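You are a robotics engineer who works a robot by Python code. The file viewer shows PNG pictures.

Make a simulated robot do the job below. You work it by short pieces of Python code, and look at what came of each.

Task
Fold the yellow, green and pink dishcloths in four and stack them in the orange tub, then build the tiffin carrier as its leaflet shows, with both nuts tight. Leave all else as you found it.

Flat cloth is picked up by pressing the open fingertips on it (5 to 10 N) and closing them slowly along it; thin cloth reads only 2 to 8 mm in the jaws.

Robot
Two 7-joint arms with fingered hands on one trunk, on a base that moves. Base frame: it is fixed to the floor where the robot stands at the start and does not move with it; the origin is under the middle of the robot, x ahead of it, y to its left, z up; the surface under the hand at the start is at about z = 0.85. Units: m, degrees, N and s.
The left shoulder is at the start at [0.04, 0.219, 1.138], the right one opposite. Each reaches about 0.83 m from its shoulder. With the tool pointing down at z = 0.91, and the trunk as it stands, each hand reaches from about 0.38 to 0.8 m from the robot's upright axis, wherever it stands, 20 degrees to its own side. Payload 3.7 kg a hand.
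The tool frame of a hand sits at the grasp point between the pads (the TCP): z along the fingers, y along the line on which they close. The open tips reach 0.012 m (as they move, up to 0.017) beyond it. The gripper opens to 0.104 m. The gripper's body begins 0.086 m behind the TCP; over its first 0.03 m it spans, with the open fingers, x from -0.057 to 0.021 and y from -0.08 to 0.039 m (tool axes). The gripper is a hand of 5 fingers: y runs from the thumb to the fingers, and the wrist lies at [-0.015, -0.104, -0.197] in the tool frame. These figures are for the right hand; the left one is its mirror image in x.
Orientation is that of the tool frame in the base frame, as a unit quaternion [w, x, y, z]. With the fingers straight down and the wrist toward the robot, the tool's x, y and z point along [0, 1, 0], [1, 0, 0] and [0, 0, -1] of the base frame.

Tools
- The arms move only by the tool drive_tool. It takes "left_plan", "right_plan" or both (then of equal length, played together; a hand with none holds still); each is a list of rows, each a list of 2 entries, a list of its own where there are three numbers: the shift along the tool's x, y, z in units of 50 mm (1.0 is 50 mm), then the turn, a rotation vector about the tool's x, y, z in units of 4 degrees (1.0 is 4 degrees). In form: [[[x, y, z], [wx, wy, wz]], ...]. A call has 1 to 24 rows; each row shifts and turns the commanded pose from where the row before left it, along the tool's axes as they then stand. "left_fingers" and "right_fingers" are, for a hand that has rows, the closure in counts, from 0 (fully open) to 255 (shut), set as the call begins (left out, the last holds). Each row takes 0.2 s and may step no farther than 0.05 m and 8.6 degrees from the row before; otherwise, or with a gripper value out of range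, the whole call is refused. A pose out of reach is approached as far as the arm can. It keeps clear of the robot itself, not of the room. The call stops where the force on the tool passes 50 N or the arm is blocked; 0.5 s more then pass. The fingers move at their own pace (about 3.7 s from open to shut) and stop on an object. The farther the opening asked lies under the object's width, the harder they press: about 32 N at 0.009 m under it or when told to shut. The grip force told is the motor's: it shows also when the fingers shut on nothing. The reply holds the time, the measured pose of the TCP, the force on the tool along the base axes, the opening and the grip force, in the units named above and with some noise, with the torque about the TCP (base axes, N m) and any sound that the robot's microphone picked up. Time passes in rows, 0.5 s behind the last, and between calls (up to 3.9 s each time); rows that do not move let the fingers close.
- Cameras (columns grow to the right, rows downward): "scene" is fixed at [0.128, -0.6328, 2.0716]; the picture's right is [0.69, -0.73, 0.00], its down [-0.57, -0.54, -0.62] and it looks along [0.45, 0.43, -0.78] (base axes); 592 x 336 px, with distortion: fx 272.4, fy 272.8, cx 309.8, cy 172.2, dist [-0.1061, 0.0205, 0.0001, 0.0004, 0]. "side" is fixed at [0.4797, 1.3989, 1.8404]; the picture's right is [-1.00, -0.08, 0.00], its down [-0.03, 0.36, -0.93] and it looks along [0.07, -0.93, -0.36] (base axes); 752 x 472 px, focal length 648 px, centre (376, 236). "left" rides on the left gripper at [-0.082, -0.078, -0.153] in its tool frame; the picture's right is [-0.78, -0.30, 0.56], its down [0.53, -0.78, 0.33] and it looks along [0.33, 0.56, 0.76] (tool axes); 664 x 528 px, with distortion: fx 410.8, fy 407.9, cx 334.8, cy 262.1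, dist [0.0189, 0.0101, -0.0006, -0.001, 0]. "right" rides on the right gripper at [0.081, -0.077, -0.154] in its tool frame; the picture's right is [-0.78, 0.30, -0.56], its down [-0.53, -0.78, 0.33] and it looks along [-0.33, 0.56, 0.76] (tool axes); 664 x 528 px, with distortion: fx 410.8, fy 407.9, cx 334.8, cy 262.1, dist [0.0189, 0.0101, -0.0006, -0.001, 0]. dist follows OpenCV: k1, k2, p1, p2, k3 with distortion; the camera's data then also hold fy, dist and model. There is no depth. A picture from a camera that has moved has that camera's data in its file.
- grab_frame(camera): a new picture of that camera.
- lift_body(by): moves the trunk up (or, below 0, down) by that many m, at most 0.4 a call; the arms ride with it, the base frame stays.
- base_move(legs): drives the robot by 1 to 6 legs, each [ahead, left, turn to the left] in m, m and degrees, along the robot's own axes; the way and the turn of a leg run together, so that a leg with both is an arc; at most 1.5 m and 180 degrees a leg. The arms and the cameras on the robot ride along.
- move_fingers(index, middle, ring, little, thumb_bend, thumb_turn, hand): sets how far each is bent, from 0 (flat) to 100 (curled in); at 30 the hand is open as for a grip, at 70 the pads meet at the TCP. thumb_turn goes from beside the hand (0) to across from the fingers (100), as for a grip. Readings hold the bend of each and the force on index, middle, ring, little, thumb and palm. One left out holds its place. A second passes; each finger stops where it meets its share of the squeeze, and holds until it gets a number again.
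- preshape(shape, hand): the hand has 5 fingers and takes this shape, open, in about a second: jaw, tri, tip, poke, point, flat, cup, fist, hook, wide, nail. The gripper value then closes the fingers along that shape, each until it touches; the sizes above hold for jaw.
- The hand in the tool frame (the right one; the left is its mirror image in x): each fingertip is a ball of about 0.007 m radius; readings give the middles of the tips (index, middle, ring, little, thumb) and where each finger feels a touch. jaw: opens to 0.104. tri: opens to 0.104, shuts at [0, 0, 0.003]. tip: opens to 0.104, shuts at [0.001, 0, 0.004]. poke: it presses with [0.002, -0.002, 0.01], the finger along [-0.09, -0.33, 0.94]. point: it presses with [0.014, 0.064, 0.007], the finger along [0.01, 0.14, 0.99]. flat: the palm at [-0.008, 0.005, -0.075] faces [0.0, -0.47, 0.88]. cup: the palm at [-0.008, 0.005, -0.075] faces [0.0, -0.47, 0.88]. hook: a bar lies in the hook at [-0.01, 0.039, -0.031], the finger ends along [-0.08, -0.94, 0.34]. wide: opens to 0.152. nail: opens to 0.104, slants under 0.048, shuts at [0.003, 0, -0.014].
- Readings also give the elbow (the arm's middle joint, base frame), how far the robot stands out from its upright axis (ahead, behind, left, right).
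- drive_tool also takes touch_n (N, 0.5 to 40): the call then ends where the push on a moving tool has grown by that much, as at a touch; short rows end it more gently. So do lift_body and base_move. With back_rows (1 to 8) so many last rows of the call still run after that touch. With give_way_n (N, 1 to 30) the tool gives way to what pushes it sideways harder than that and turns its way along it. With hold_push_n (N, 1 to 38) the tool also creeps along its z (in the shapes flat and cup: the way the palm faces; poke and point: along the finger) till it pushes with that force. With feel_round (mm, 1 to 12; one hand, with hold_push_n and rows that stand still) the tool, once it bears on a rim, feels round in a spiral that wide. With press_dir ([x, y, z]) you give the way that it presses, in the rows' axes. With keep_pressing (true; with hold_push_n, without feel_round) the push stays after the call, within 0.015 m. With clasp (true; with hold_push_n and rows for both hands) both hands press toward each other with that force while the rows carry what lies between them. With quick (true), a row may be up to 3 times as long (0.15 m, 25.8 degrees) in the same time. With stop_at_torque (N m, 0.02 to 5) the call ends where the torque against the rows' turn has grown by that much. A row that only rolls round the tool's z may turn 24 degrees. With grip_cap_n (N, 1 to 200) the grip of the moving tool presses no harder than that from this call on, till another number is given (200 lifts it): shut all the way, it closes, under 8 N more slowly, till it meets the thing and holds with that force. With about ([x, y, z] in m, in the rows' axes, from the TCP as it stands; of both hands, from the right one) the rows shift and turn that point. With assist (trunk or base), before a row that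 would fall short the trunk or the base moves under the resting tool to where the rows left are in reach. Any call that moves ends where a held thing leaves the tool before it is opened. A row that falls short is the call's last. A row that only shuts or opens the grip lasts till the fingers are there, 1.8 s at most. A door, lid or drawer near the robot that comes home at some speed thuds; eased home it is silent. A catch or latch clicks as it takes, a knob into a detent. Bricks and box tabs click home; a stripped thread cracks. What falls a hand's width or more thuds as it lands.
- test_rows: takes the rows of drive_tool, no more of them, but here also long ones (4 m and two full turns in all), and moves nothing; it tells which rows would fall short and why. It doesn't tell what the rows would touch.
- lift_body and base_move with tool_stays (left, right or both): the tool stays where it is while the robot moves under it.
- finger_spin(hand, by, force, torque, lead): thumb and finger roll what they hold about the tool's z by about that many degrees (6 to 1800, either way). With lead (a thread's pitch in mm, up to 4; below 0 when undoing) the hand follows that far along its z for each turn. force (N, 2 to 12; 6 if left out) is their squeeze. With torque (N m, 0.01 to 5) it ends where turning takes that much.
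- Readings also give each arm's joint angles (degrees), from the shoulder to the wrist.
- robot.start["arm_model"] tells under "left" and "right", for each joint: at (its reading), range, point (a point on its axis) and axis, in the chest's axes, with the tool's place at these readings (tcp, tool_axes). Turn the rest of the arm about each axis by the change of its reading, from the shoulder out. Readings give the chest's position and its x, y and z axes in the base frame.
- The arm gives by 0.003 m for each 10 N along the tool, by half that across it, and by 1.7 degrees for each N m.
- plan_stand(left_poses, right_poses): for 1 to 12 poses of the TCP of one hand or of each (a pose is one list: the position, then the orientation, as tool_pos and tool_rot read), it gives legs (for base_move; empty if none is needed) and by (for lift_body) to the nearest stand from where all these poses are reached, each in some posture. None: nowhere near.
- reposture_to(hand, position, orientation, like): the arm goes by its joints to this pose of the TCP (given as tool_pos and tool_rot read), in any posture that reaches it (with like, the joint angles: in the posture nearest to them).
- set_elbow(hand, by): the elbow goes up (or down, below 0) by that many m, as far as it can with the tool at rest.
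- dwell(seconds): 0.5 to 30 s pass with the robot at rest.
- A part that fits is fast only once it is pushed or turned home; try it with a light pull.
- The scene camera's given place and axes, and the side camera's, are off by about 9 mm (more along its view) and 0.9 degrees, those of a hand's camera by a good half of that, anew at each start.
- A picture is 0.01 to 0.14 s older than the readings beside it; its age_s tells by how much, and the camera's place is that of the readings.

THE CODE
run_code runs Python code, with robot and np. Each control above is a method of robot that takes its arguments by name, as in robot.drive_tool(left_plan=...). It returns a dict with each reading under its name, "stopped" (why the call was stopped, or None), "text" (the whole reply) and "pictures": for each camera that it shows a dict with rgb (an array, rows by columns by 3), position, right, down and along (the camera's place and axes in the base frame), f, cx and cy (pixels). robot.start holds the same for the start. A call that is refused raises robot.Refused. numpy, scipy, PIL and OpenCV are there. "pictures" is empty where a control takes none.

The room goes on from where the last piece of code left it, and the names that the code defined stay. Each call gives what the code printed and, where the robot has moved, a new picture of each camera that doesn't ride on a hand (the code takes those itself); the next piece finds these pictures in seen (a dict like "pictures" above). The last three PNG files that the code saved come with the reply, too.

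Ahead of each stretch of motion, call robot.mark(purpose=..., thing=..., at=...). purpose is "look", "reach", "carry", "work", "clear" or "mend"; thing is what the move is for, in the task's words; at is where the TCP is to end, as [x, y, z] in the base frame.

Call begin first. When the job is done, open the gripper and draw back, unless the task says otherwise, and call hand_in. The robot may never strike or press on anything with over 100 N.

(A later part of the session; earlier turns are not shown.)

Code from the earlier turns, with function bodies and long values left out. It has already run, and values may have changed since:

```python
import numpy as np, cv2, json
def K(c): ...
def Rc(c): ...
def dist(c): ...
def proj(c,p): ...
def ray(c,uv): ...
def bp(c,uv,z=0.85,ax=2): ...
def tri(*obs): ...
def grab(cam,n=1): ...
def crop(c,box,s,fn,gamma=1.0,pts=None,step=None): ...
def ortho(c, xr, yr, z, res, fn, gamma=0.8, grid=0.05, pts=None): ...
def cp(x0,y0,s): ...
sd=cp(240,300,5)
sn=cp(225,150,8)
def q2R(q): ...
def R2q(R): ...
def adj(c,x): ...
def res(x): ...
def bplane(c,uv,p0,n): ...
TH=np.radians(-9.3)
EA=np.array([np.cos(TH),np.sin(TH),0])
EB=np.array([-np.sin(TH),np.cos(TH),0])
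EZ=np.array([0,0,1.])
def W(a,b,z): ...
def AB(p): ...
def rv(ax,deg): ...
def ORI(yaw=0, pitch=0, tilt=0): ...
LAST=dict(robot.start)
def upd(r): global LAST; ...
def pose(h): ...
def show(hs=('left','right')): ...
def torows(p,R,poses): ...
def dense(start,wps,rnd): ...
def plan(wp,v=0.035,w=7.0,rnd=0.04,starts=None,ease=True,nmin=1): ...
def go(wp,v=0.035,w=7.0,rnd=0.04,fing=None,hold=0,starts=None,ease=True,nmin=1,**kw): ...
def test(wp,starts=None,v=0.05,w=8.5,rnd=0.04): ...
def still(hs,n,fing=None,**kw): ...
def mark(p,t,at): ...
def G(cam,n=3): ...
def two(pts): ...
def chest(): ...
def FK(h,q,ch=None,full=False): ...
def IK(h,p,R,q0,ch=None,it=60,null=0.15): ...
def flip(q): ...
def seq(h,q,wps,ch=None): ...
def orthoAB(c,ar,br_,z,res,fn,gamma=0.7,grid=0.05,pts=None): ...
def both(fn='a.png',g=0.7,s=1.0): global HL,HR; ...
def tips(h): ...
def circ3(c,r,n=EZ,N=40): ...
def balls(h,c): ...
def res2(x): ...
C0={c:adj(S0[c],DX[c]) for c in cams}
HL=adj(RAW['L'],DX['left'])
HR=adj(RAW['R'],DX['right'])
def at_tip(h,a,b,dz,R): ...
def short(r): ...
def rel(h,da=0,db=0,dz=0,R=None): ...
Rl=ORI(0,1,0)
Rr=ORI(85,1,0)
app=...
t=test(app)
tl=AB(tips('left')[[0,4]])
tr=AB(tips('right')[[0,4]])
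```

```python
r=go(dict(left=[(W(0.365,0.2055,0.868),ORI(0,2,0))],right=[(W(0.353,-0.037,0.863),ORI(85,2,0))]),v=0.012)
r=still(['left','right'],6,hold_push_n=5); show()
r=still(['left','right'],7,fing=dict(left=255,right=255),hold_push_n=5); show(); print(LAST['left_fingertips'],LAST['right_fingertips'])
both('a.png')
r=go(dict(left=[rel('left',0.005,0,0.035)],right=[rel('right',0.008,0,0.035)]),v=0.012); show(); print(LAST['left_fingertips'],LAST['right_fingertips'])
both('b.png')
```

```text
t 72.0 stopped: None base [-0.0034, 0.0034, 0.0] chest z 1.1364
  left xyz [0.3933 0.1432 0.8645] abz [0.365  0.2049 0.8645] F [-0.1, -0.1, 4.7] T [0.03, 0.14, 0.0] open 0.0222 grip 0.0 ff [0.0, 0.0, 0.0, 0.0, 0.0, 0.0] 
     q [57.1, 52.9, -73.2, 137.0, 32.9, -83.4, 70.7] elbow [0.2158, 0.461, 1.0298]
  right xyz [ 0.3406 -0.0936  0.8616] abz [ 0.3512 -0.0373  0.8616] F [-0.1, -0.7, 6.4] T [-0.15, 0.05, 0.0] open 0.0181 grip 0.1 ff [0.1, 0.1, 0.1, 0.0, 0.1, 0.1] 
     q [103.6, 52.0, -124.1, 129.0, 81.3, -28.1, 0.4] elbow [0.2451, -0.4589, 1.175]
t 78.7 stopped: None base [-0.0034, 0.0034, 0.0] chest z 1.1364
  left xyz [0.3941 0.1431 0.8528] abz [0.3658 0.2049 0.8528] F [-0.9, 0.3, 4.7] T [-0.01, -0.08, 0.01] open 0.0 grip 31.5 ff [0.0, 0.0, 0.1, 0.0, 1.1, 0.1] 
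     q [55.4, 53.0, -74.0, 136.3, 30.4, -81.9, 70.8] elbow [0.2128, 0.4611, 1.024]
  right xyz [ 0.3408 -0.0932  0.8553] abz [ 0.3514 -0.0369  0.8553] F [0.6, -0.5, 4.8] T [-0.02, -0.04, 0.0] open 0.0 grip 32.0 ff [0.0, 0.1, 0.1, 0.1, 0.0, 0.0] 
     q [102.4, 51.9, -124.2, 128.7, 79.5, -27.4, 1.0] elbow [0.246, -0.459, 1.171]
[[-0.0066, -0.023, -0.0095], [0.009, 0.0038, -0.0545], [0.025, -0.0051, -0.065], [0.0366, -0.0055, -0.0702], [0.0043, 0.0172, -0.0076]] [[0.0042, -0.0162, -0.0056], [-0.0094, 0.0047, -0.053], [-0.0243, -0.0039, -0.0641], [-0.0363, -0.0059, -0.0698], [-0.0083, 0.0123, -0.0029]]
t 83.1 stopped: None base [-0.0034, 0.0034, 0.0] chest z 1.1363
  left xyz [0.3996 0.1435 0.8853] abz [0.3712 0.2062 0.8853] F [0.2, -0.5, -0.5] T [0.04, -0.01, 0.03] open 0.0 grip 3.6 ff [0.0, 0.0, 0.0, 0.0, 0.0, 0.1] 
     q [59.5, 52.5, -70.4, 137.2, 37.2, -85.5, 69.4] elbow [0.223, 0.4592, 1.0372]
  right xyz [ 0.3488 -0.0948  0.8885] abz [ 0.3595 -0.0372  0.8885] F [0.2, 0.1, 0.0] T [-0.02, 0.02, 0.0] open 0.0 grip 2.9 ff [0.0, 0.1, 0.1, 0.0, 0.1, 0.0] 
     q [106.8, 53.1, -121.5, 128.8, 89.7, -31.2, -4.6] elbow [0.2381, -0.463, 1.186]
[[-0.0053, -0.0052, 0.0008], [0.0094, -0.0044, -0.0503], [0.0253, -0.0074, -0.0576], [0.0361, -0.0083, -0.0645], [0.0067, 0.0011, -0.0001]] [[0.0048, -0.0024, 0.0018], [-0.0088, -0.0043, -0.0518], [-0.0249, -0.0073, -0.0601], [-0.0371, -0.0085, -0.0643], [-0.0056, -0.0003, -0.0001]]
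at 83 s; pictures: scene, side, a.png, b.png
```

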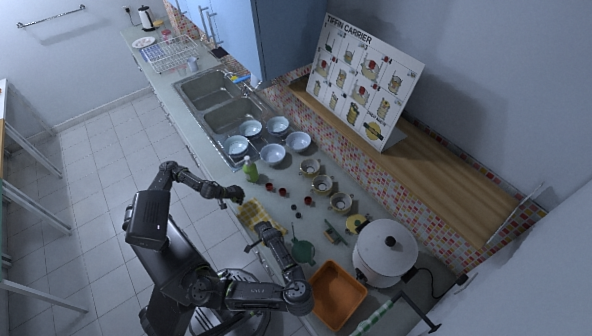

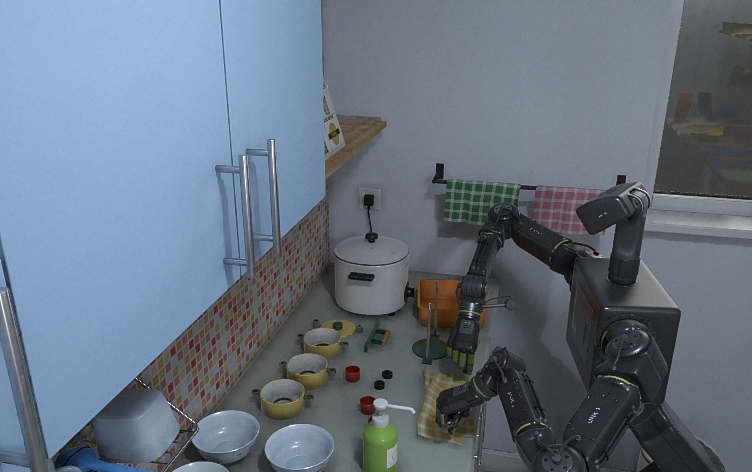

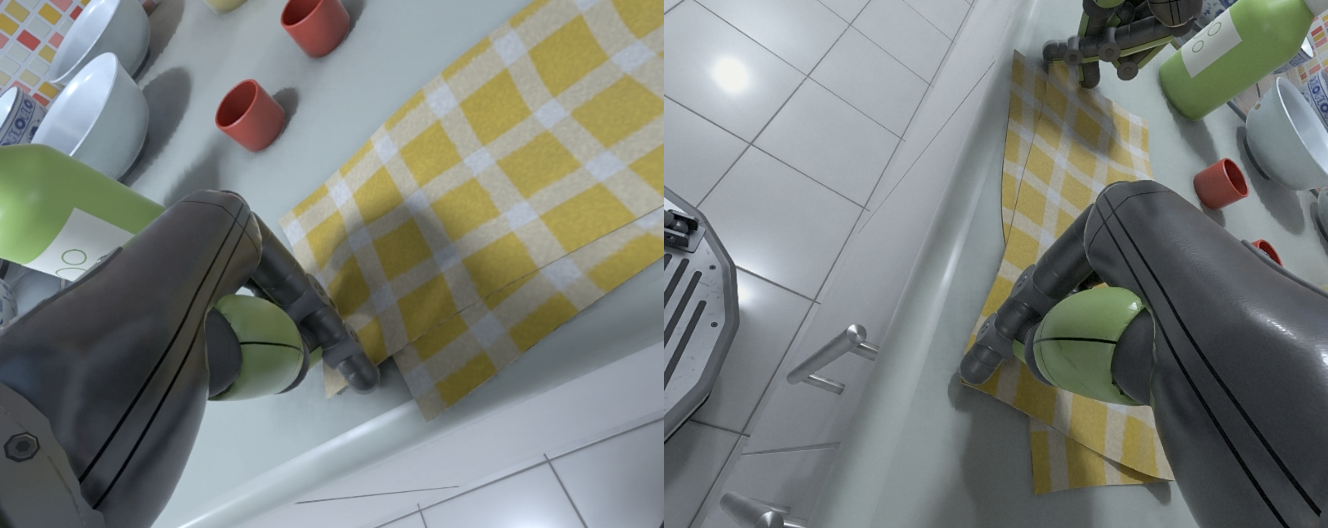

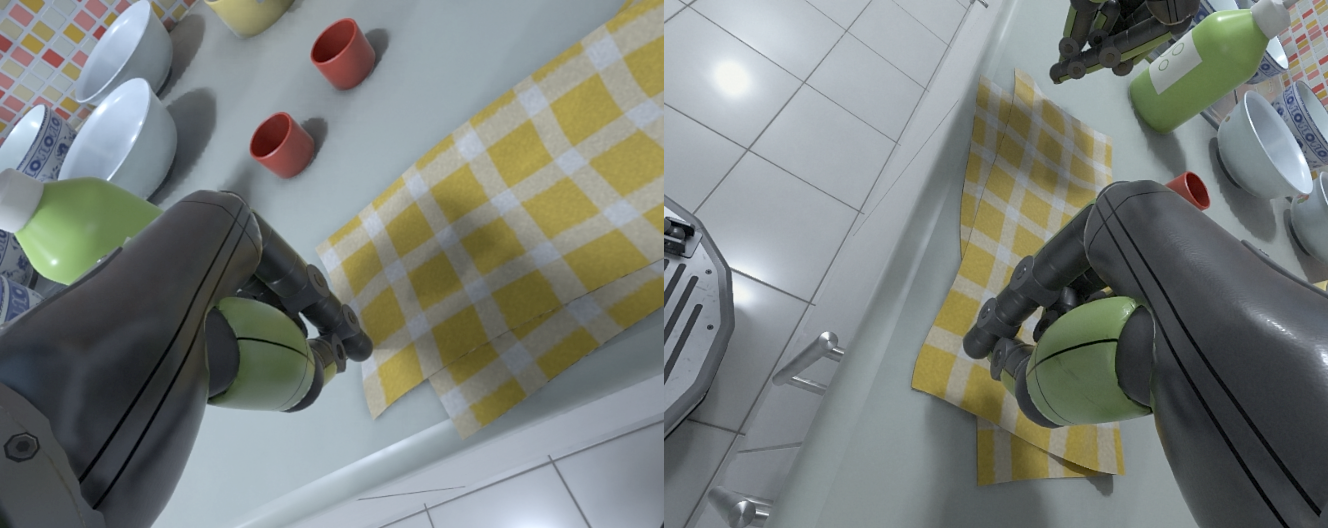

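```python
def stand(a,b,yaw,z=1.137):
    return (W(a,b,z),rv(EZ,np.degrees(TH)+yaw))
for st_ in [(-0.13,0.04,0),(-0.16,0.04,0)]:
    ch=stand(*st_); print(st_)
    seq('left',[60,50,-70,137,37,-85,69],[(W(0.37,0.2,0.93),ORI(0,35)),(W(0.355,0.2,0.84),ORI(0,65)),(W(0.305,0.2,0.84),ORI(0,65)),(W(0.30,0.22,1.12),ORI(0,30)),(W(0.48,0.22,0.98),ORI(0,20)),(W(0.35,0.22,0.87),ORI(0,35))],ch)
    seq('right',[106,53,-121,128,60,-70,70],[(W(0.37,-0.05,0.93),ORI(0,35)),(W(0.355,-0.05,0.84),ORI(0,65)),(W(0.305,-0.05,0.84),ORI(0,65)),(W(0.30,-0.03,1.12),ORI(0,30)),(W(0.48,-0.03,0.98),ORI(0,20)),(W(0.35,-0.03,0.87),ORI(0,35)),(W(0.41,0.19,0.866),ORI(90)),(W(0.41,0.1,1.12),ORI(90)),(np.array([0.45,-0.5,1.1]),ORI(9.3)),(np.array([0.31,-0.5,1.0]),ORI(9.3)),(np.array([0.39,-0.5,0.88]),ORI(9.3))],ch)
sc=G('scene',3)
print('table legs',AB(bp(sc,[(88,312),(70,232),(60,180)],0.0)))
print('handles',AB(tri((C0['scene'],sn(257,815)),(C0['side'],sd(1180,785)))[0]))
print('cabinet corner',AB(tri((C0['scene'],(262,82)),(C0['side'],(325,196)))[0]), 'shelf',AB(bplane(C0['side'],[(386,124),(327,178)],W(0.8,0,0),EA)))
orthoAB(HL,(0.28,0.44),(0.12,0.28),0.855,0.0002,'a.png',grid=0.02)
orthoAB(HR,(0.30,0.46),(-0.11,0.05),0.850,0.0002,'b.png',grid=0.02);
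```

```text
(-0.13, 0.04, 0)
[0.37 0.2  0.93] [ 46.  49. -65. 132.  -6. -78.  75.] err 0.000 0.0 elb [0.07 0.49 0.99] wr [0.17 0.21 1.03]
[0.355 0.2   0.84 ] [ 14.  41. -61. 110. -78. -63. 108.] err 0.000 0.0 elb [-0.02  0.45  0.9 ] wr [0.13 0.21 0.83]
[0.305 0.2   0.84 ] [  2.  42. -56. 116. -84. -62. 106.] err 0.000 0.0 elb [-0.07  0.46  0.89] wr [0.08 0.21 0.83]
[0.3  0.22 1.12] [ 94.  57. -65. 142.  47. -96.  77.] err 0.010 1.8 elb [0.09 0.52 1.16] wr [0.12 0.24 1.24]
[0.48 0.22 0.98] [ 77.  45. -74. 104.  33. -69.  64.] err 0.000 0.0 elb [0.14 0.47 1.09] wr [0.31 0.23 1.13]
[0.35 0.22 0.87] [ 38.  54. -70. 130. -18. -71.  83.] err 0.000 0.0 elb [0.04 0.51 0.98] wr [0.15 0.23 0.97]
[ 0.37 -0.05  0.93] [ 64.  38. -86. 128.  -5. -89.  87.] err 0.000 0.0 elb [ 0.14 -0.36  1.03] wr [ 0.17 -0.07  1.03]
[ 0.355 -0.05   0.84 ] [ 21.  32. -71. 106. -75. -70. 102.] err 0.000 0.0 elb [ 0.01 -0.33  0.88] wr [ 0.13 -0.07  0.83]
[ 0.305 -0.05   0.84 ] [  6.  31. -62. 113. -85. -65.  98.] err 0.000 0.0 elb [-0.05 -0.32  0.86] wr [ 0.08 -0.07  0.83]
[ 0.3  -0.03  1.12] [  44.  -21.  -23.  137.  -35. -113.   -4.] err 0.026 6.4 elb [ 0.13 -0.06  0.94] wr [ 0.12 -0.05  1.23]
[ 0.48 -0.03  0.98] [ 48.   6. -32.  99.   1. -88.  33.] err 0.000 0.0 elb [ 0.15 -0.2   0.94] wr [ 0.31 -0.05  1.13]
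[ 0.35 -0.03  0.87] [ 12.  16. -43. 124. -31. -71.  47.] err 0.000 0.0 elb [-0.01 -0.25  0.84] wr [ 0.15 -0.05  0.97]
[0.41  0.19  0.866] [ 73.  -9. -67.  41.  87. -68. -49.] err 0.000 0.0 elb [ 0.21 -0.11  1.06] wr [0.42 0.09 1.06]
[0.41 0.1  1.12] [ 99.   3. -65.  48. 105. -87. -41.] err 0.000 0.0 elb [ 0.22 -0.18  1.2 ] wr [ 0.42 -0.    1.32]
[ 0.525 -0.421  1.1  ] [102.  37. -65.  22.  79. -77. -26.] err 0.000 0.0 elb [ 0.17 -0.35  1.2 ] wr [ 0.42 -0.45  1.3 ]
[ 0.387 -0.443  1.   ] [ 76.  76. -61.  83.  87. -68.  -4.] err 0.000 0.0 elb [ 0.   -0.48  1.12] wr [ 0.29 -0.48  1.2 ]
[ 0.466 -0.43   0.88 ] [ 65.  59. -60.  63.  82. -55. -12.] err 0.000 0.0 elb [ 0.07 -0.44  1.07] wr [ 0.36 -0.46  1.08]
(-0.16, 0.04, 0)
[0.37 0.2  0.93] [ 48.  47. -65. 126.  -4. -74.  74.] err 0.000 0.0 elb [0.05 0.48 0.99] wr [0.17 0.21 1.03]
[0.355 0.2   0.84 ] [ 17.  39. -60. 105. -76. -60. 109.] err 0.000 0.0 elb [-0.04  0.45  0.89] wr [0.13 0.21 0.83]
[0.305 0.2   0.84 ] [  6.  40. -55. 112. -82. -60. 106.] err 0.000 0.0 elb [-0.08  0.45  0.89] wr [0.08 0.21 0.83]
[0.3  0.22 1.12] [ 87.  55. -61. 138.  43. -94.  71.] err 0.000 0.0 elb [0.08 0.51 1.14] wr [0.11 0.23 1.24]
[0.48 0.22 0.98] [ 75.  41. -70.  96.  33. -67.  58.] err 0.000 0.0 elb [0.12 0.45 1.08] wr [0.31 0.23 1.13]
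[0.35 0.22 0.87] [ 39.  51. -67. 124. -15. -68.  81.] err 0.000 0.0 elb [0.02 0.5  0.98] wr [0.15 0.23 0.97]
[ 0.37 -0.05  0.93] [ 66.  37. -86. 122.  -3. -84.  87.] err 0.000 0.0 elb [ 0.12 -0.35  1.03] wr [ 0.17 -0.07  1.03]
[ 0.355 -0.05   0.84 ] [ 25.  30. -71. 102. -73. -68. 103.] err 0.000 0.0 elb [ 0.   -0.32  0.88] wr [ 0.13 -0.07  0.83]
[ 0.305 -0.05   0.84 ] [ 11.  30. -62. 109. -82. -64.  99.] err 0.000 0.0 elb [-0.06 -0.32  0.86] wr [ 0.08 -0.07  0.83]
[ 0.3  -0.03  1.12] [  48.  -15.  -24.  132.  -23. -113.    8.] err 0.018 4.6 elb [ 0.12 -0.09  0.95] wr [ 0.11 -0.05  1.24]
[ 0.48 -0.03  0.98] [ 52.   7. -34.  91.   3. -83.  34.] err 0.000 0.0 elb [ 0.14 -0.21  0.96] wr [ 0.31 -0.05  1.13]
[ 0.35 -0.03  0.87] [ 18.  17. -43. 119. -27. -70.  50.] err 0.000 0.0 elb [-0.01 -0.26  0.85] wr [ 0.15 -0.05  0.97]
[0.41  0.19  0.866] [ 80. -21. -59.   8.  89. -69. -69.] err 0.013 1.1 elb [ 0.16 -0.05  1.1 ] wr [0.43 0.07 1.06]
[0.41 0.1  1.12] [101.  -5. -61.  28. 101. -91. -51.] err 0.000 0.0 elb [ 0.18 -0.13  1.21] wr [ 0.42 -0.    1.32]
[ 0.525 -0.421  1.1  ] [105.  27. -63.   4.  77. -73. -34.] err 0.016 1.3 elb [ 0.16 -0.31  1.22] wr [ 0.41 -0.44  1.29]
[ 0.387 -0.443  1.   ] [ 168.  -21.  -67.    4.   75. -106. -170.] err 0.820 170.4 elb [-0.07 -0.05  1.42] wr [-0.01  0.06  1.69]
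[ 0.466 -0.43   0.88 ] [ 168.  -21.  -71.    4.   74.  -97. -170.] err 0.953 170.7 elb [-0.07 -0.05  1.42] wr [-0.01  0.06  1.69]
table legs [[-0.9292  0.6613  0.    ]
 [-0.9416  1.4824  0.    ]
 [-0.9563  2.2278  0.    ]]
handles [0.3197 0.0251 0.6661]
cabinet corner [0.641  0.2784 1.4491] shelf [[ 0.8    -0.9658  1.3434]
 [ 0.8    -0.2245  1.3342]]
at 83 s; pictures: a.png, b.png
```

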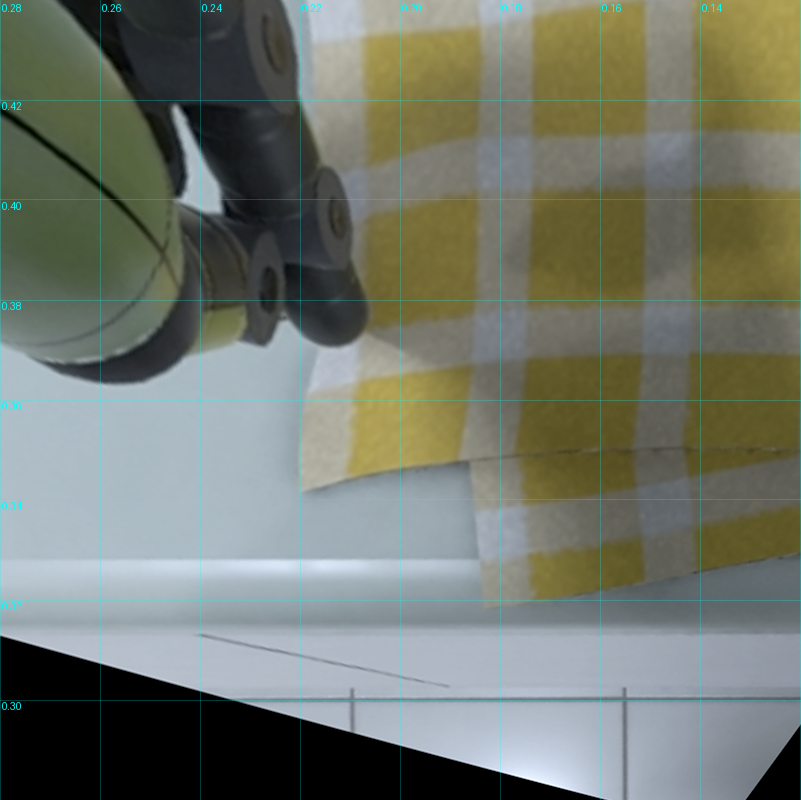

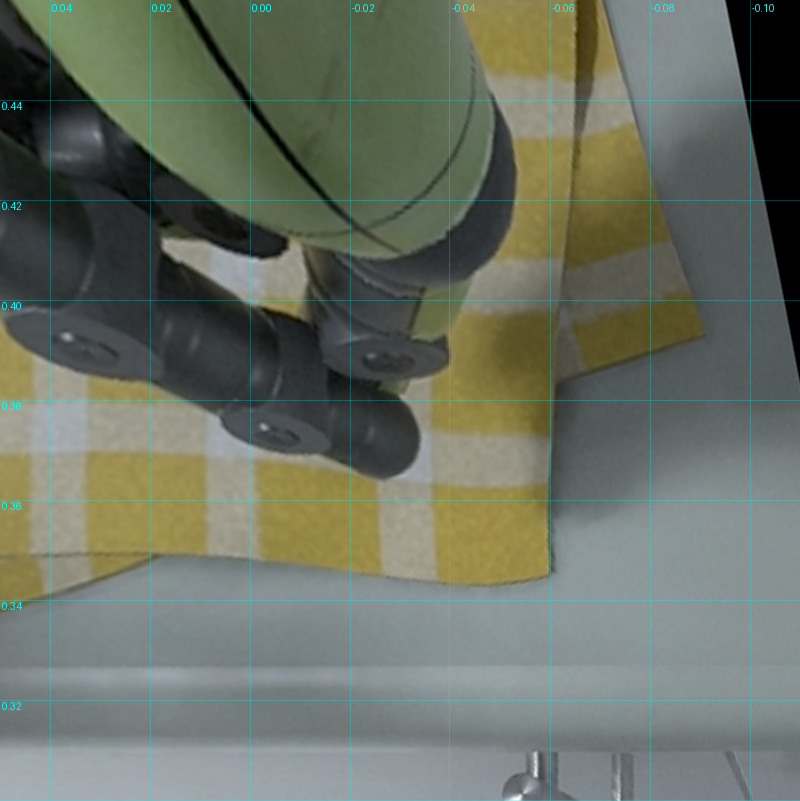

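```python
def base_now():
    c,R=chest(); x,y,hd=LAST['robot x, y, heading']; return np.array([x,y,0.]),hd
def leg_to(a,b,yaw,frm=None):
    p,hd=frm or base_now(); tgt=W(a,b,0); t=np.degrees(TH)+yaw-hd; d=rv(EZ,-(hd+t/2))@(tgt-p); k=np.sinc(np.radians(t)/2/np.pi)
    return [float(d[0]/k),float(d[1]/k),float(t)]
mark('mend','yellow dishcloth',W(0.355,-0.05,0.84))
lg=leg_to(-0.14,0.04,0); print(lg)
r=upd(robot.base_move(legs=[lg])); show()
r=upd(robot.preshape(shape='jaw',hand='left')); r=upd(robot.preshape(shape='jaw',hand='right'))
print(LAST['chest position'],LAST['chest axes'])
```

```text
[-0.13277770985660847, 0.04815763827815261, -9.3]
t 85.1 stopped: None base [-0.1289, 0.0604, -9.6] chest z 1.1366
  left xyz [0.2886 0.1344 0.8851] abz [0.2631 0.1793 0.8851] F [0.2, 0.2, -0.3] T [-0.03, 0.01, -0.02] open 0.0 grip 3.1 ff [0.1, 0.0, 0.0, 0.0, 0.0, 0.0] 
     q [59.5, 52.5, -70.4, 137.1, 37.2, -85.4, 69.3] elbow [0.1661, 0.4751, 1.037]
  right xyz [ 0.1993 -0.092   0.8888] abz [ 0.2115 -0.0586  0.8888] F [0.2, -0.3, 0.1] T [0.03, 0.02, 0.02] open 0.0097 grip 2.9 ff [0.0, 0.0, 0.1, 0.1, 0.0, 0.0] 
     q [106.6, 53.2, -121.4, 128.6, 90.1, -31.1, -5.0] elbow [0.0291, -0.4373, 1.185]
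[-0.1277, 0.0583, 1.1366] [[0.9863, -0.1651, -0.0015], [0.1651, 0.9863, 0.0], [0.0014, -0.0003, 1.0]]
at 87 s; pictures: scene, side
```

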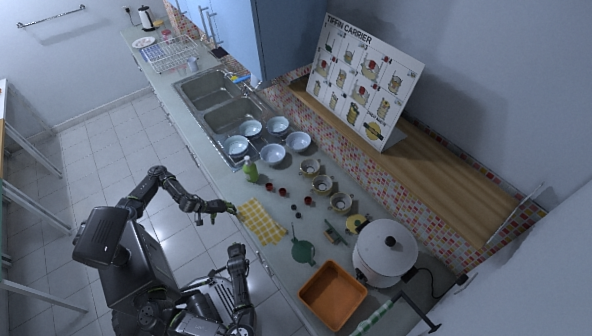

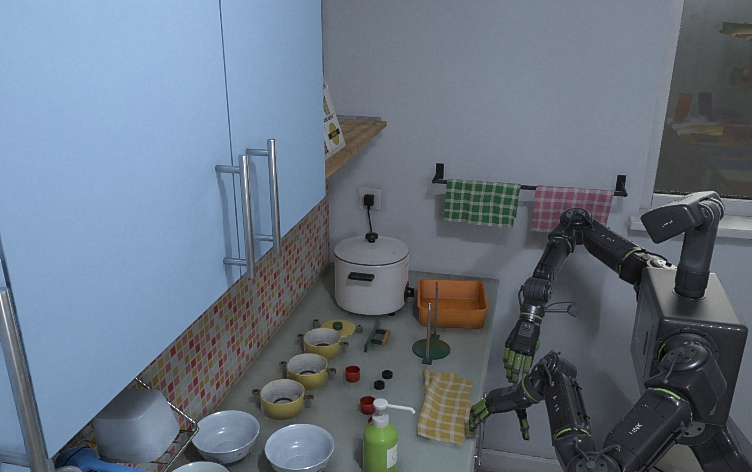

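```python
IDX={'left':np.array([-0.006,0.033,0.004]),'right':np.array([0.006,0.033,0.004])}
app=dict(left=[(W(0.30,0.19,0.89),ORI(0,0,2)),at_tip('left',0.387,0.199,0.02,ORI(0,0,4))],right=[(W(0.29,-0.055,0.90),ORI(35,0,0)),at_tip('right',0.387,-0.042,0.02,ORI(0,0,-4))])
t=test(app)
if not short(t):
    r=go(app,w=7,fing=dict(left=125,right=125)); show(); both()
    tl=AB(tips('left')[[0,1,4]]); tr=AB(tips('right')[[0,1,4]]); print(tl,tr)
    orthoAB(HL,(0.28,0.44),(0.12,0.28),0.854,0.00025,'b.png',grid=0.02,pts=tl)
    orthoAB(HR,(0.28,0.44),(-0.11,0.05),0.851,0.00025,'c.png',grid=0.02,pts=tr)
```

```text
every row is in reach
left fingertips at the last pose, as now bent (base frame): [[0.439, 0.129, 0.882], [0.442, 0.146, 0.882], [0.445, 0.162, 0.887], [0.445, 0.176, 0.907], [0.323, 0.154, 0.884]]
right fingertips at the last pose, as now bent (base frame): [[0.399, -0.105, 0.876], [0.391, -0.124, 0.877], [0.387, -0.14, 0.881], [0.379, -0.152, 0.897], [0.282, -0.099, 0.88]]
t 91.0 stopped: None base [-0.1289, 0.0604, -9.6] chest z 1.137
  left xyz [0.3822 0.1442 0.8848] abz [0.3539 0.2041 0.8848] F [0.4, -0.1, -0.2] T [-0.01, 0.05, -0.01] open 0.0532 grip 0.0 ff [0.0, 0.1, 0.0, 0.0, 0.0, 0.0] 
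     q [63.8, 45.2, -69.0, 117.6, 39.0, -87.5, 64.3] elbow [0.1941, 0.441, 1.0391]
  right xyz [ 0.3421 -0.1044  0.8811] abz [ 0.3545 -0.0477  0.8811] F [0.1, 0.1, 0.0] T [-0.02, 0.0, -0.01] open 0.0524 grip 0.1 ff [0.0, 0.1, 0.0, 0.0, 0.1, 0.0] 
     q [97.5, 29.3, -110.0, 112.2, 50.8, -74.3, 91.8] elbow [0.1321, -0.348, 1.168]
[[0.3874 0.1982 0.8812]
 [0.3879 0.2149 0.8809]
 [0.3186 0.2046 0.8808]] [[ 0.3885 -0.0422  0.8766]
 [ 0.3882 -0.0585  0.8779]
 [ 0.3211 -0.0478  0.8781]]
at 91 s; pictures: scene, side, a.png, b.png, c.png
```

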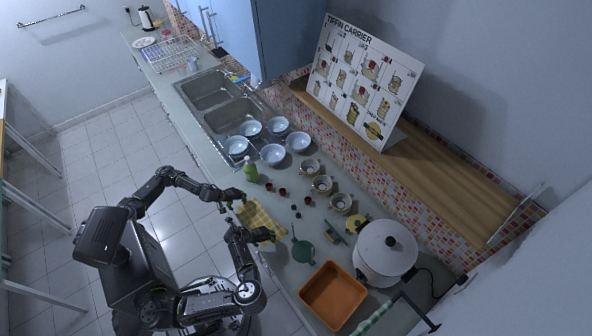

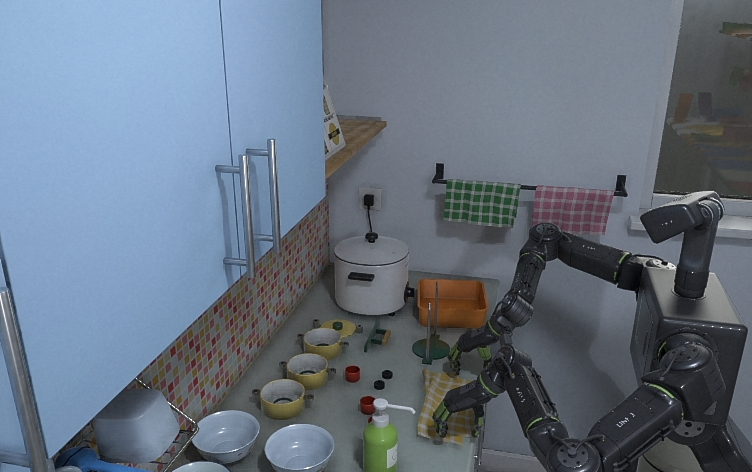

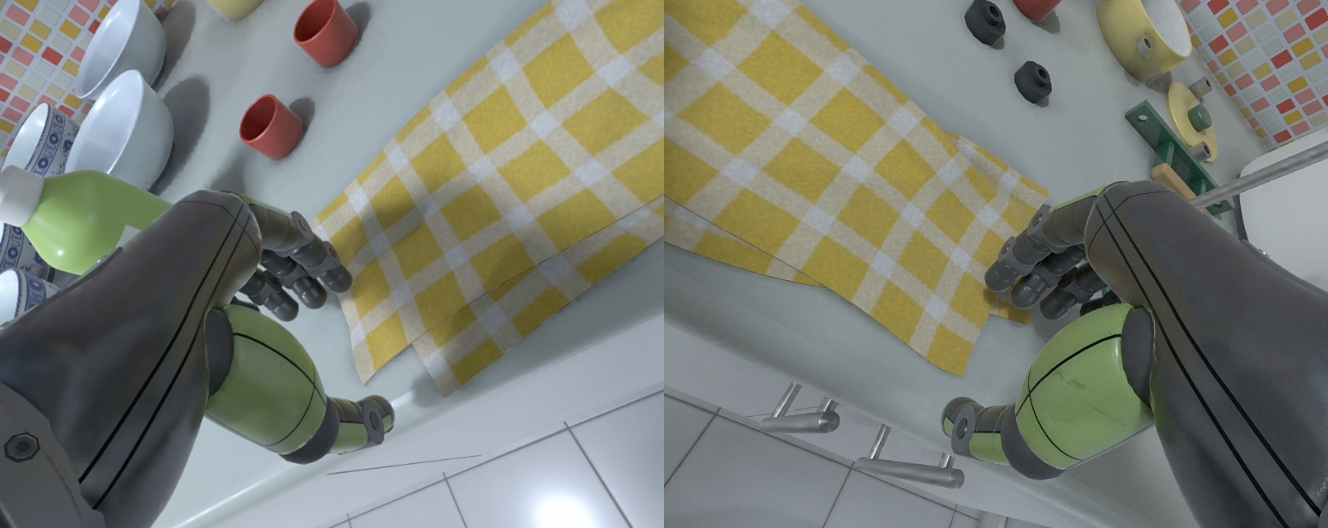

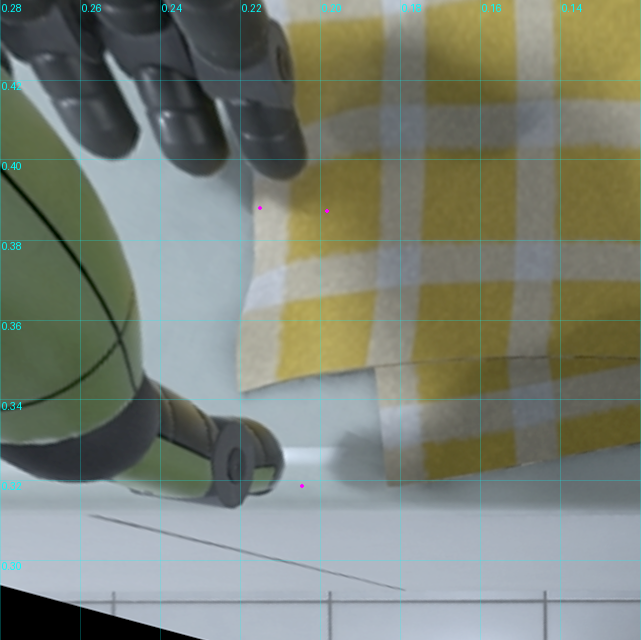

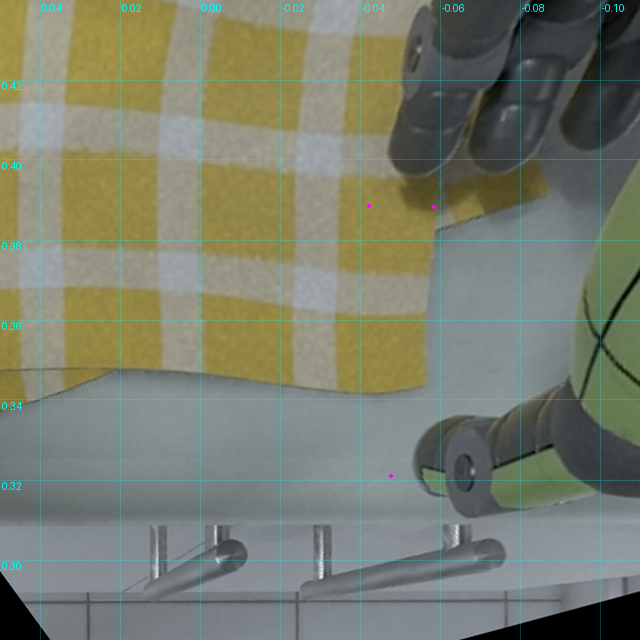

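```python
BL_,BR_=0.200,-0.038
def stage(a,p,dz=0): return dict(left=[at_tip('left',a,BL_,dz,ORI(0,p,4))],right=[at_tip('right',a,BR_,dz,ORI(0,p,-4))])
def cat(*ds): return {h:sum([d[h] for d in ds],[]) for h in ds[0]}
t=test(cat(stage(0.387,0),stage(0.362,20),stage(0.344,44),stage(0.326,68)))
def pdir(p): return [0,float(-np.sin(np.radians(p))),float(np.cos(np.radians(p)))]
if not short(t):
    r=go(stage(0.387,-2,0.003),v=0.012)
    r=still(['left','right'],4,hold_push_n=4); show()
    r=go(cat(stage(0.37,8),stage(0.355,29)),v=0.012,w=4,rnd=0.01,hold_push_n=4,press_dir=pdir(12)); show(); print(AB(tips('left')[[0,4]]),AB(tips('right')[[0,4]]))
    both('a.png')
```

```text
every row is in reach
left fingertips at the last pose, as now bent (base frame): [[0.354, 0.145, 0.86], [0.356, 0.162, 0.862], [0.354, 0.179, 0.864], [0.345, 0.195, 0.871], [0.328, 0.155, 0.798]]
right fingertips at the last pose, as now bent (base frame): [[0.316, -0.09, 0.857], [0.312, -0.106, 0.856], [0.305, -0.121, 0.859], [0.291, -0.133, 0.866], [0.288, -0.091, 0.794]]
t 92.8 stopped: None base [-0.1289, 0.0604, -9.6] chest z 1.1372
  left xyz [0.3828 0.1455 0.8669] abz [0.3543 0.2054 0.8669] F [0.3, 0.0, 4.2] T [-0.05, -0.13, 0.01] open 0.053 grip 0.0 ff [0.0, 0.0, 0.0, 0.1, 0.1, 0.0] 
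     q [62.4, 44.5, -69.9, 115.4, 38.5, -86.5, 63.4] elbow [0.1931, 0.4389, 1.0329]
  right xyz [ 0.3427 -0.1002  0.8622] abz [ 0.3544 -0.0435  0.8622] F [0.0, -0.6, 3.7] T [0.0, -0.11, -0.01] open 0.0522 grip 0.1 ff [0.0, 0.0, 0.0, 0.1, 0.0, 0.0] 
     q [95.0, 28.2, -110.2, 109.7, 50.7, -72.8, 91.1] elbow [0.136, -0.3431, 1.1561]
t 95.1 stopped: None base [-0.1289, 0.0604, -9.6] chest z 1.1372
  left xyz [0.3536 0.1511 0.8466] abz [0.3245 0.2063 0.8466] F [0.2, -0.2, 2.5] T [0.03, -0.06, 0.04] open 0.0543 grip 0.1 ff [0.0, 0.0, 0.0, 0.0, 0.0, 0.0] 
     q [44.6, 51.0, -78.8, 130.9, -12.8, -81.5, 83.6] elbow [0.1371, 0.4739, 0.9871]
  right xyz [ 0.3125 -0.0954  0.8439] abz [ 0.3238 -0.0436  0.8439] F [0.5, 0.2, 2.1] T [-0.04, -0.02, 0.0] open 0.0528 grip 0.0 ff [0.0, 0.1, 0.1, 0.0, 0.1, 0.1] 
     q [84.1, 25.2, -122.0, 124.6, 4.4, -96.6, 116.4] elbow [0.1419, -0.3301, 1.0971]
[[0.3579 0.2007 0.8598]
 [0.2954 0.2065 0.8262]] [[ 0.3564 -0.0377  0.8567]
 [ 0.2959 -0.0437  0.8253]]
at 95 s; pictures: scene, side, a.png
```

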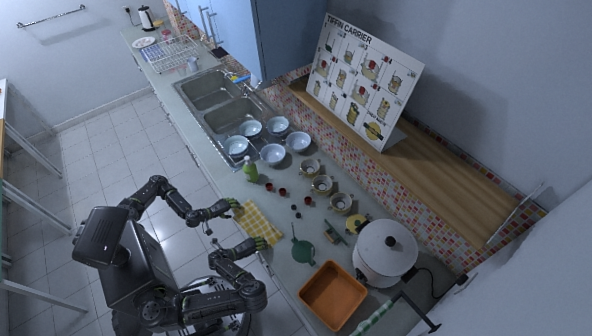

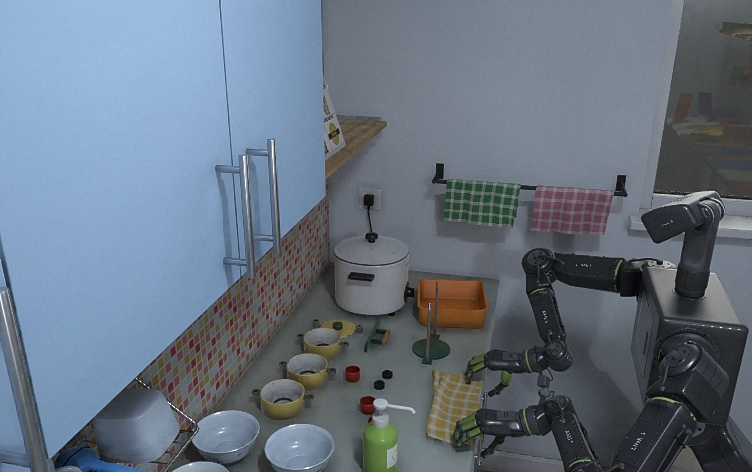

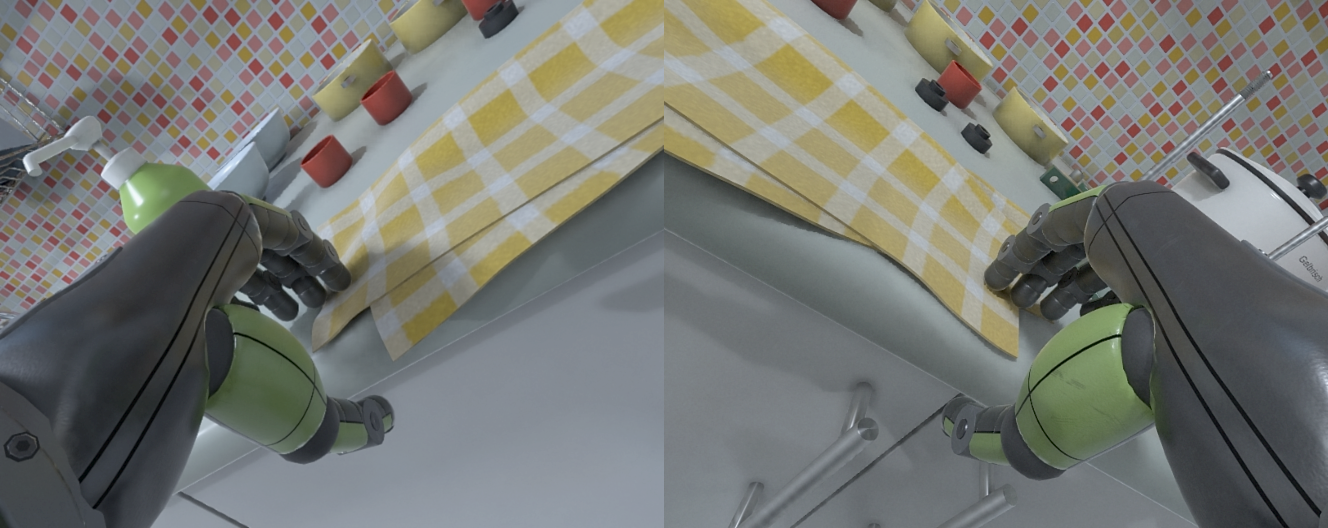

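```python
r=go(cat(stage(0.343,46),stage(0.326,68)),v=0.012,w=4.5,rnd=0.01,hold_push_n=3.5,press_dir=pdir(48)); show(); print(AB(tips('left')[[0,4]]),AB(tips('right')[[0,4]]))
both('a.png'); crop(G('side',5),(410,350,530,470),8,'b.png',0.7)
```

```text
t 97.6 stopped: None base [-0.1289, 0.0604, -9.6] chest z 1.1373
  left xyz [0.3382 0.1528 0.8283] abz [0.3091 0.2054 0.8283] F [-0.3, -0.3, 2.3] T [0.04, 0.02, 0.03] open 0.0541 grip 0.0 ff [0.1, 0.1, 0.1, 0.1, 0.0, 0.0] 
     q [27.7, 44.8, -88.5, 110.5, -76.4, -86.6, 110.4] elbow [0.0912, 0.4559, 0.9261]
  right xyz [ 0.2998 -0.093   0.8248] abz [ 0.3109 -0.0433  0.8248] F [0.5, 0.3, 2.6] T [-0.05, -0.02, -0.02] open 0.0538 grip 0.1 ff [0.0, 0.0, 0.0, 0.1, 0.1, 0.0] 
     q [57.8, 20.5, -126.7, 104.1, -50.9, -116.4, 116.2] elbow [0.1051, -0.3, 0.9658]
[[0.3251 0.1991 0.8576]
 [0.2994 0.2061 0.7941]] [[ 0.3276 -0.0373  0.8555]
 [ 0.301  -0.0431  0.7928]]
at 98 s; pictures: scene, side, a.png, b.png
```

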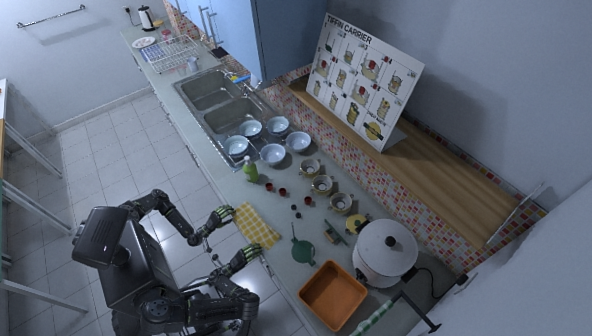

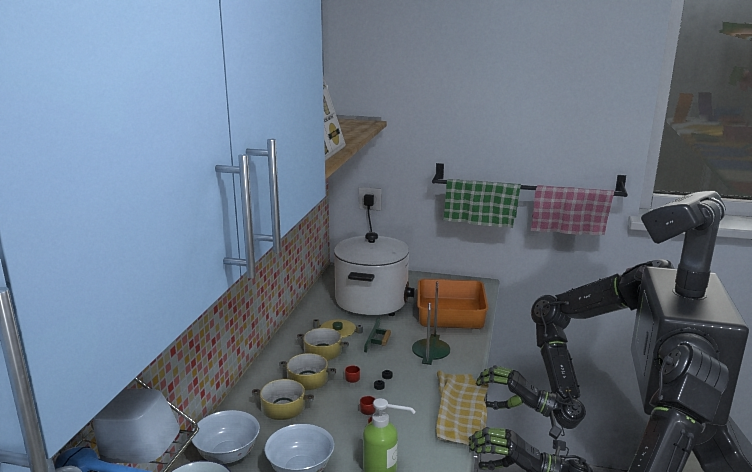

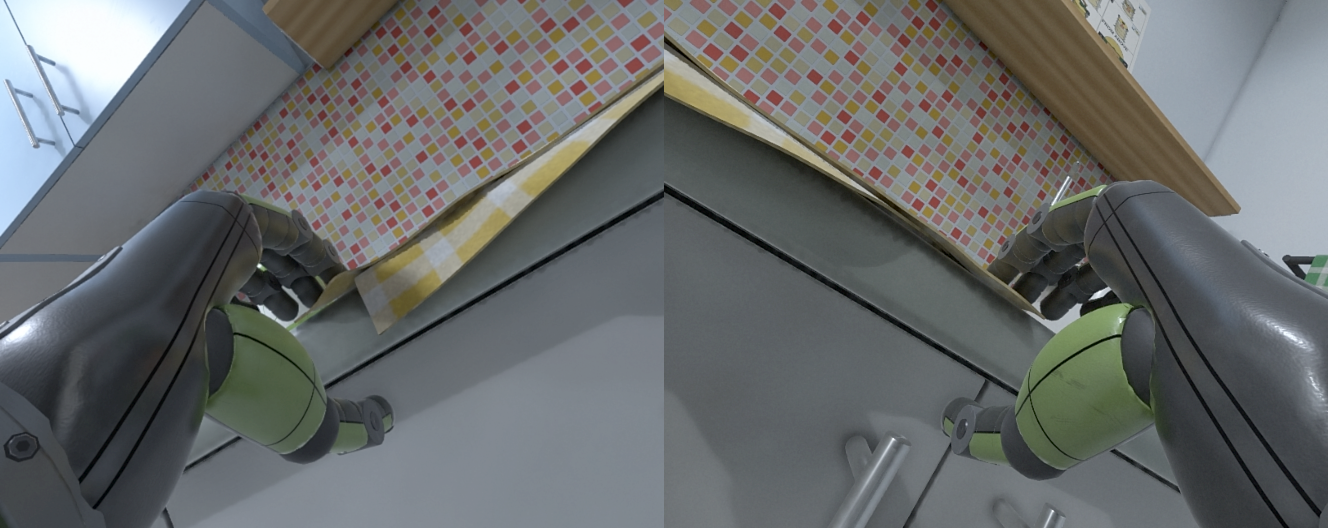

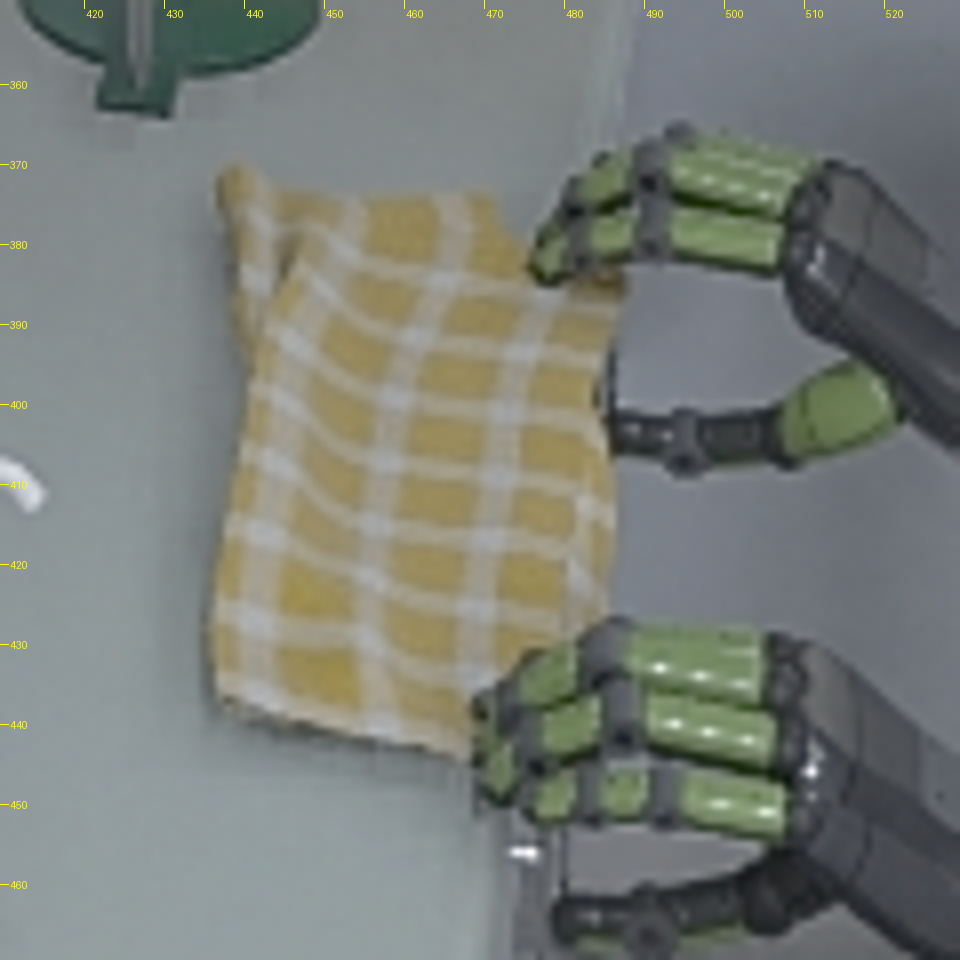

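```python
cd=C0['side']
print('right edge',AB(bp(cd,[(487.5,386),(486,393)],0.853)))
print('TR',AB(tri((cd,(487.7,384.5)),(HR,(1046-664,319)))[0]))
print('TL',AB(bplane(HL,(288,331),W(0,0.219,0),EB)),'BL',AB(bplane(HL,(380,334),W(0,0.183,0),EB)))
crop(HL,(240,230,420,380),5,'a.png',0.6); crop(HR,(250,220,430,370),5,'b.png',0.6)
```

```text
right edge [[ 0.305  -0.0322  0.853 ]
 [ 0.3061  0.0007  0.853 ]]
TR [ 0.3045 -0.0576  0.8433]
TL [[0.2918 0.219  0.844 ]] BL [[0.295  0.183  0.8214]]
at 98 s; pictures: a.png, b.png
```

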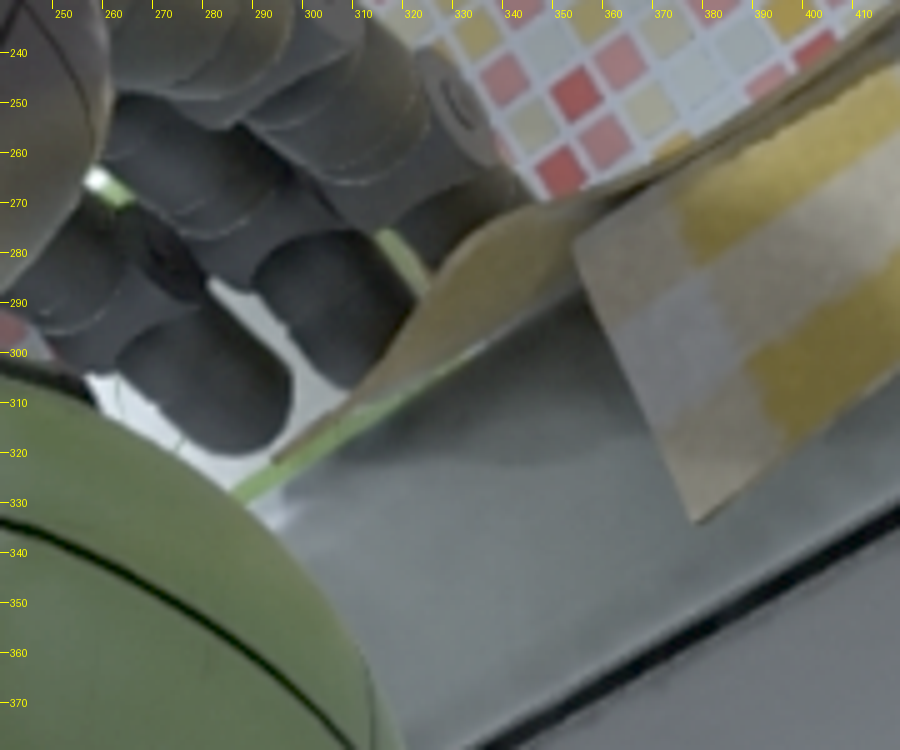

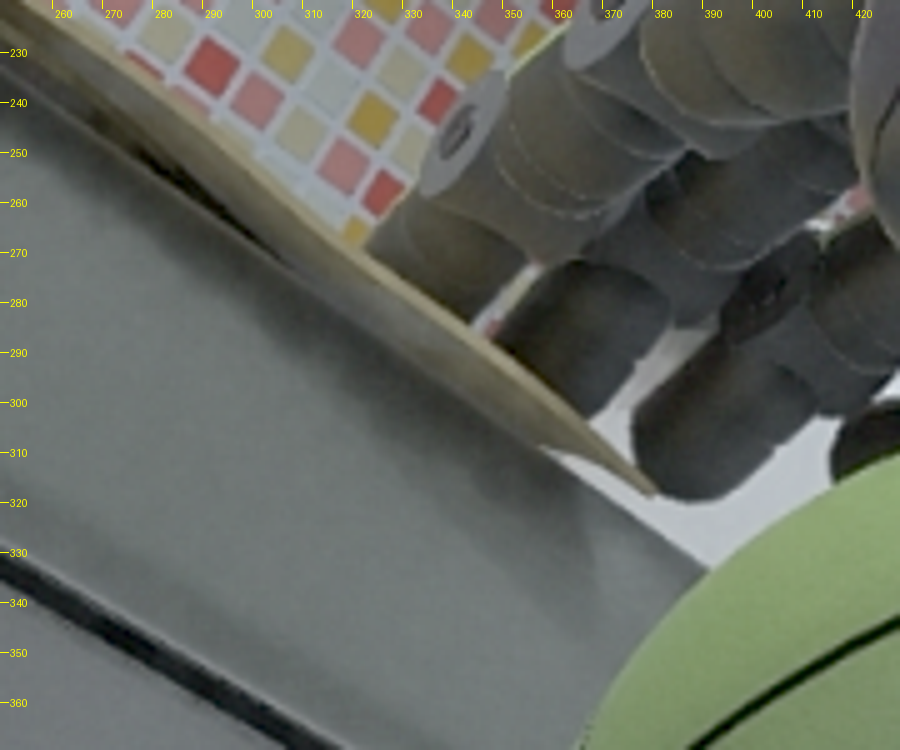

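```python
r=go(dict(left=[rel('left',-0.008,0,-0.003)],right=[rel('right',-0.010,0,-0.003)]),v=0.004); show()
def both_at(a,z,p,bl,br,tl=4): return dict(left=[(W(a,bl,z+0.003),ORI(0,p,tl))],right=[(W(a,br,z),ORI(0,p,-tl))])
r=go(both_at(0.307,0.858,68,0.204,-0.043,2),v=0.012)
both('b.png')
r=go(both_at(0.314,0.864,68,0.204,-0.043,2),nmin=9,ease=False,hold=3,fing=dict(left=250,right=250),grip_cap_n=14); show(); print(LAST['left_fingertips'],LAST['right_fingertips'])
both('a.png')
```

```text
t 98.9 stopped: None base [-0.1289, 0.0604, -9.6] chest z 1.1375
  left xyz [0.3299 0.1538 0.8264] abz [0.3007 0.2051 0.8264] F [-0.7, 0.2, 5.1] T [0.02, -0.05, -0.01] open 0.0541 grip 0.1 ff [0.0, 0.0, 0.0, 0.0, 0.0, 0.0] 
     q [26.8, 44.9, -89.0, 110.9, -77.4, -87.4, 110.4] elbow [0.088, 0.457, 0.9248]
  right xyz [ 0.2901 -0.092   0.8236] abz [ 0.3012 -0.0439  0.8236] F [1.3, 0.0, 6.5] T [-0.05, -0.06, -0.05] open 0.0536 grip 0.0 ff [0.1, 0.0, 0.0, 0.0, 0.0, 0.0] 
     q [51.1, 23.8, -119.6, 104.6, -58.7, -112.1, 111.3] elbow [0.0781, -0.3121, 0.944]
t 104.2 stopped: None base [-0.1289, 0.0604, -9.6] chest z 1.1356
  left xyz [0.3429 0.1509 0.8674] abz [0.314  0.2043 0.8674] F [-0.7, 0.3, 0.2] T [0.03, 0.01, 0.0] open 0.0 grip 1.3 ff [0.0, 0.0, 0.0, 0.0, 0.0, 0.0] 
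     q [30.3, 48.3, -86.9, 117.8, -73.5, -83.8, 107.6] elbow [0.0971, 0.4701, 0.942]
  right xyz [ 0.2977 -0.0913  0.8623] abz [ 0.3085 -0.042   0.8623] F [-10.5, 1.4, -4.5] T [-0.02, 0.24, 0.04] open 0.0029 grip 0.0 ff [0.1, 0.1, 0.0, 0.1, 10.5, 0.0] 
     q [45.3, 30.8, -105.6, 113.0, -64.6, -99.9, 102.5] elbow [0.0443, -0.3409, 0.9339]
[[-0.0063, 0.0055, 0.0044], [0.0112, 0.0062, 0.0025], [0.0277, -0.0008, 0.0], [0.043, 0.0013, -0.013], [0.0013, -0.0074, 0.0015]] [[0.0062, 0.0087, 0.004], [-0.0108, 0.0075, 0.0043], [-0.0283, 0.008, 0.0011], [-0.0428, 0.0103, -0.0121], [-0.0002, -0.009, 0.003]]
at 105 s; pictures: scene, side, b.png, a.png
```

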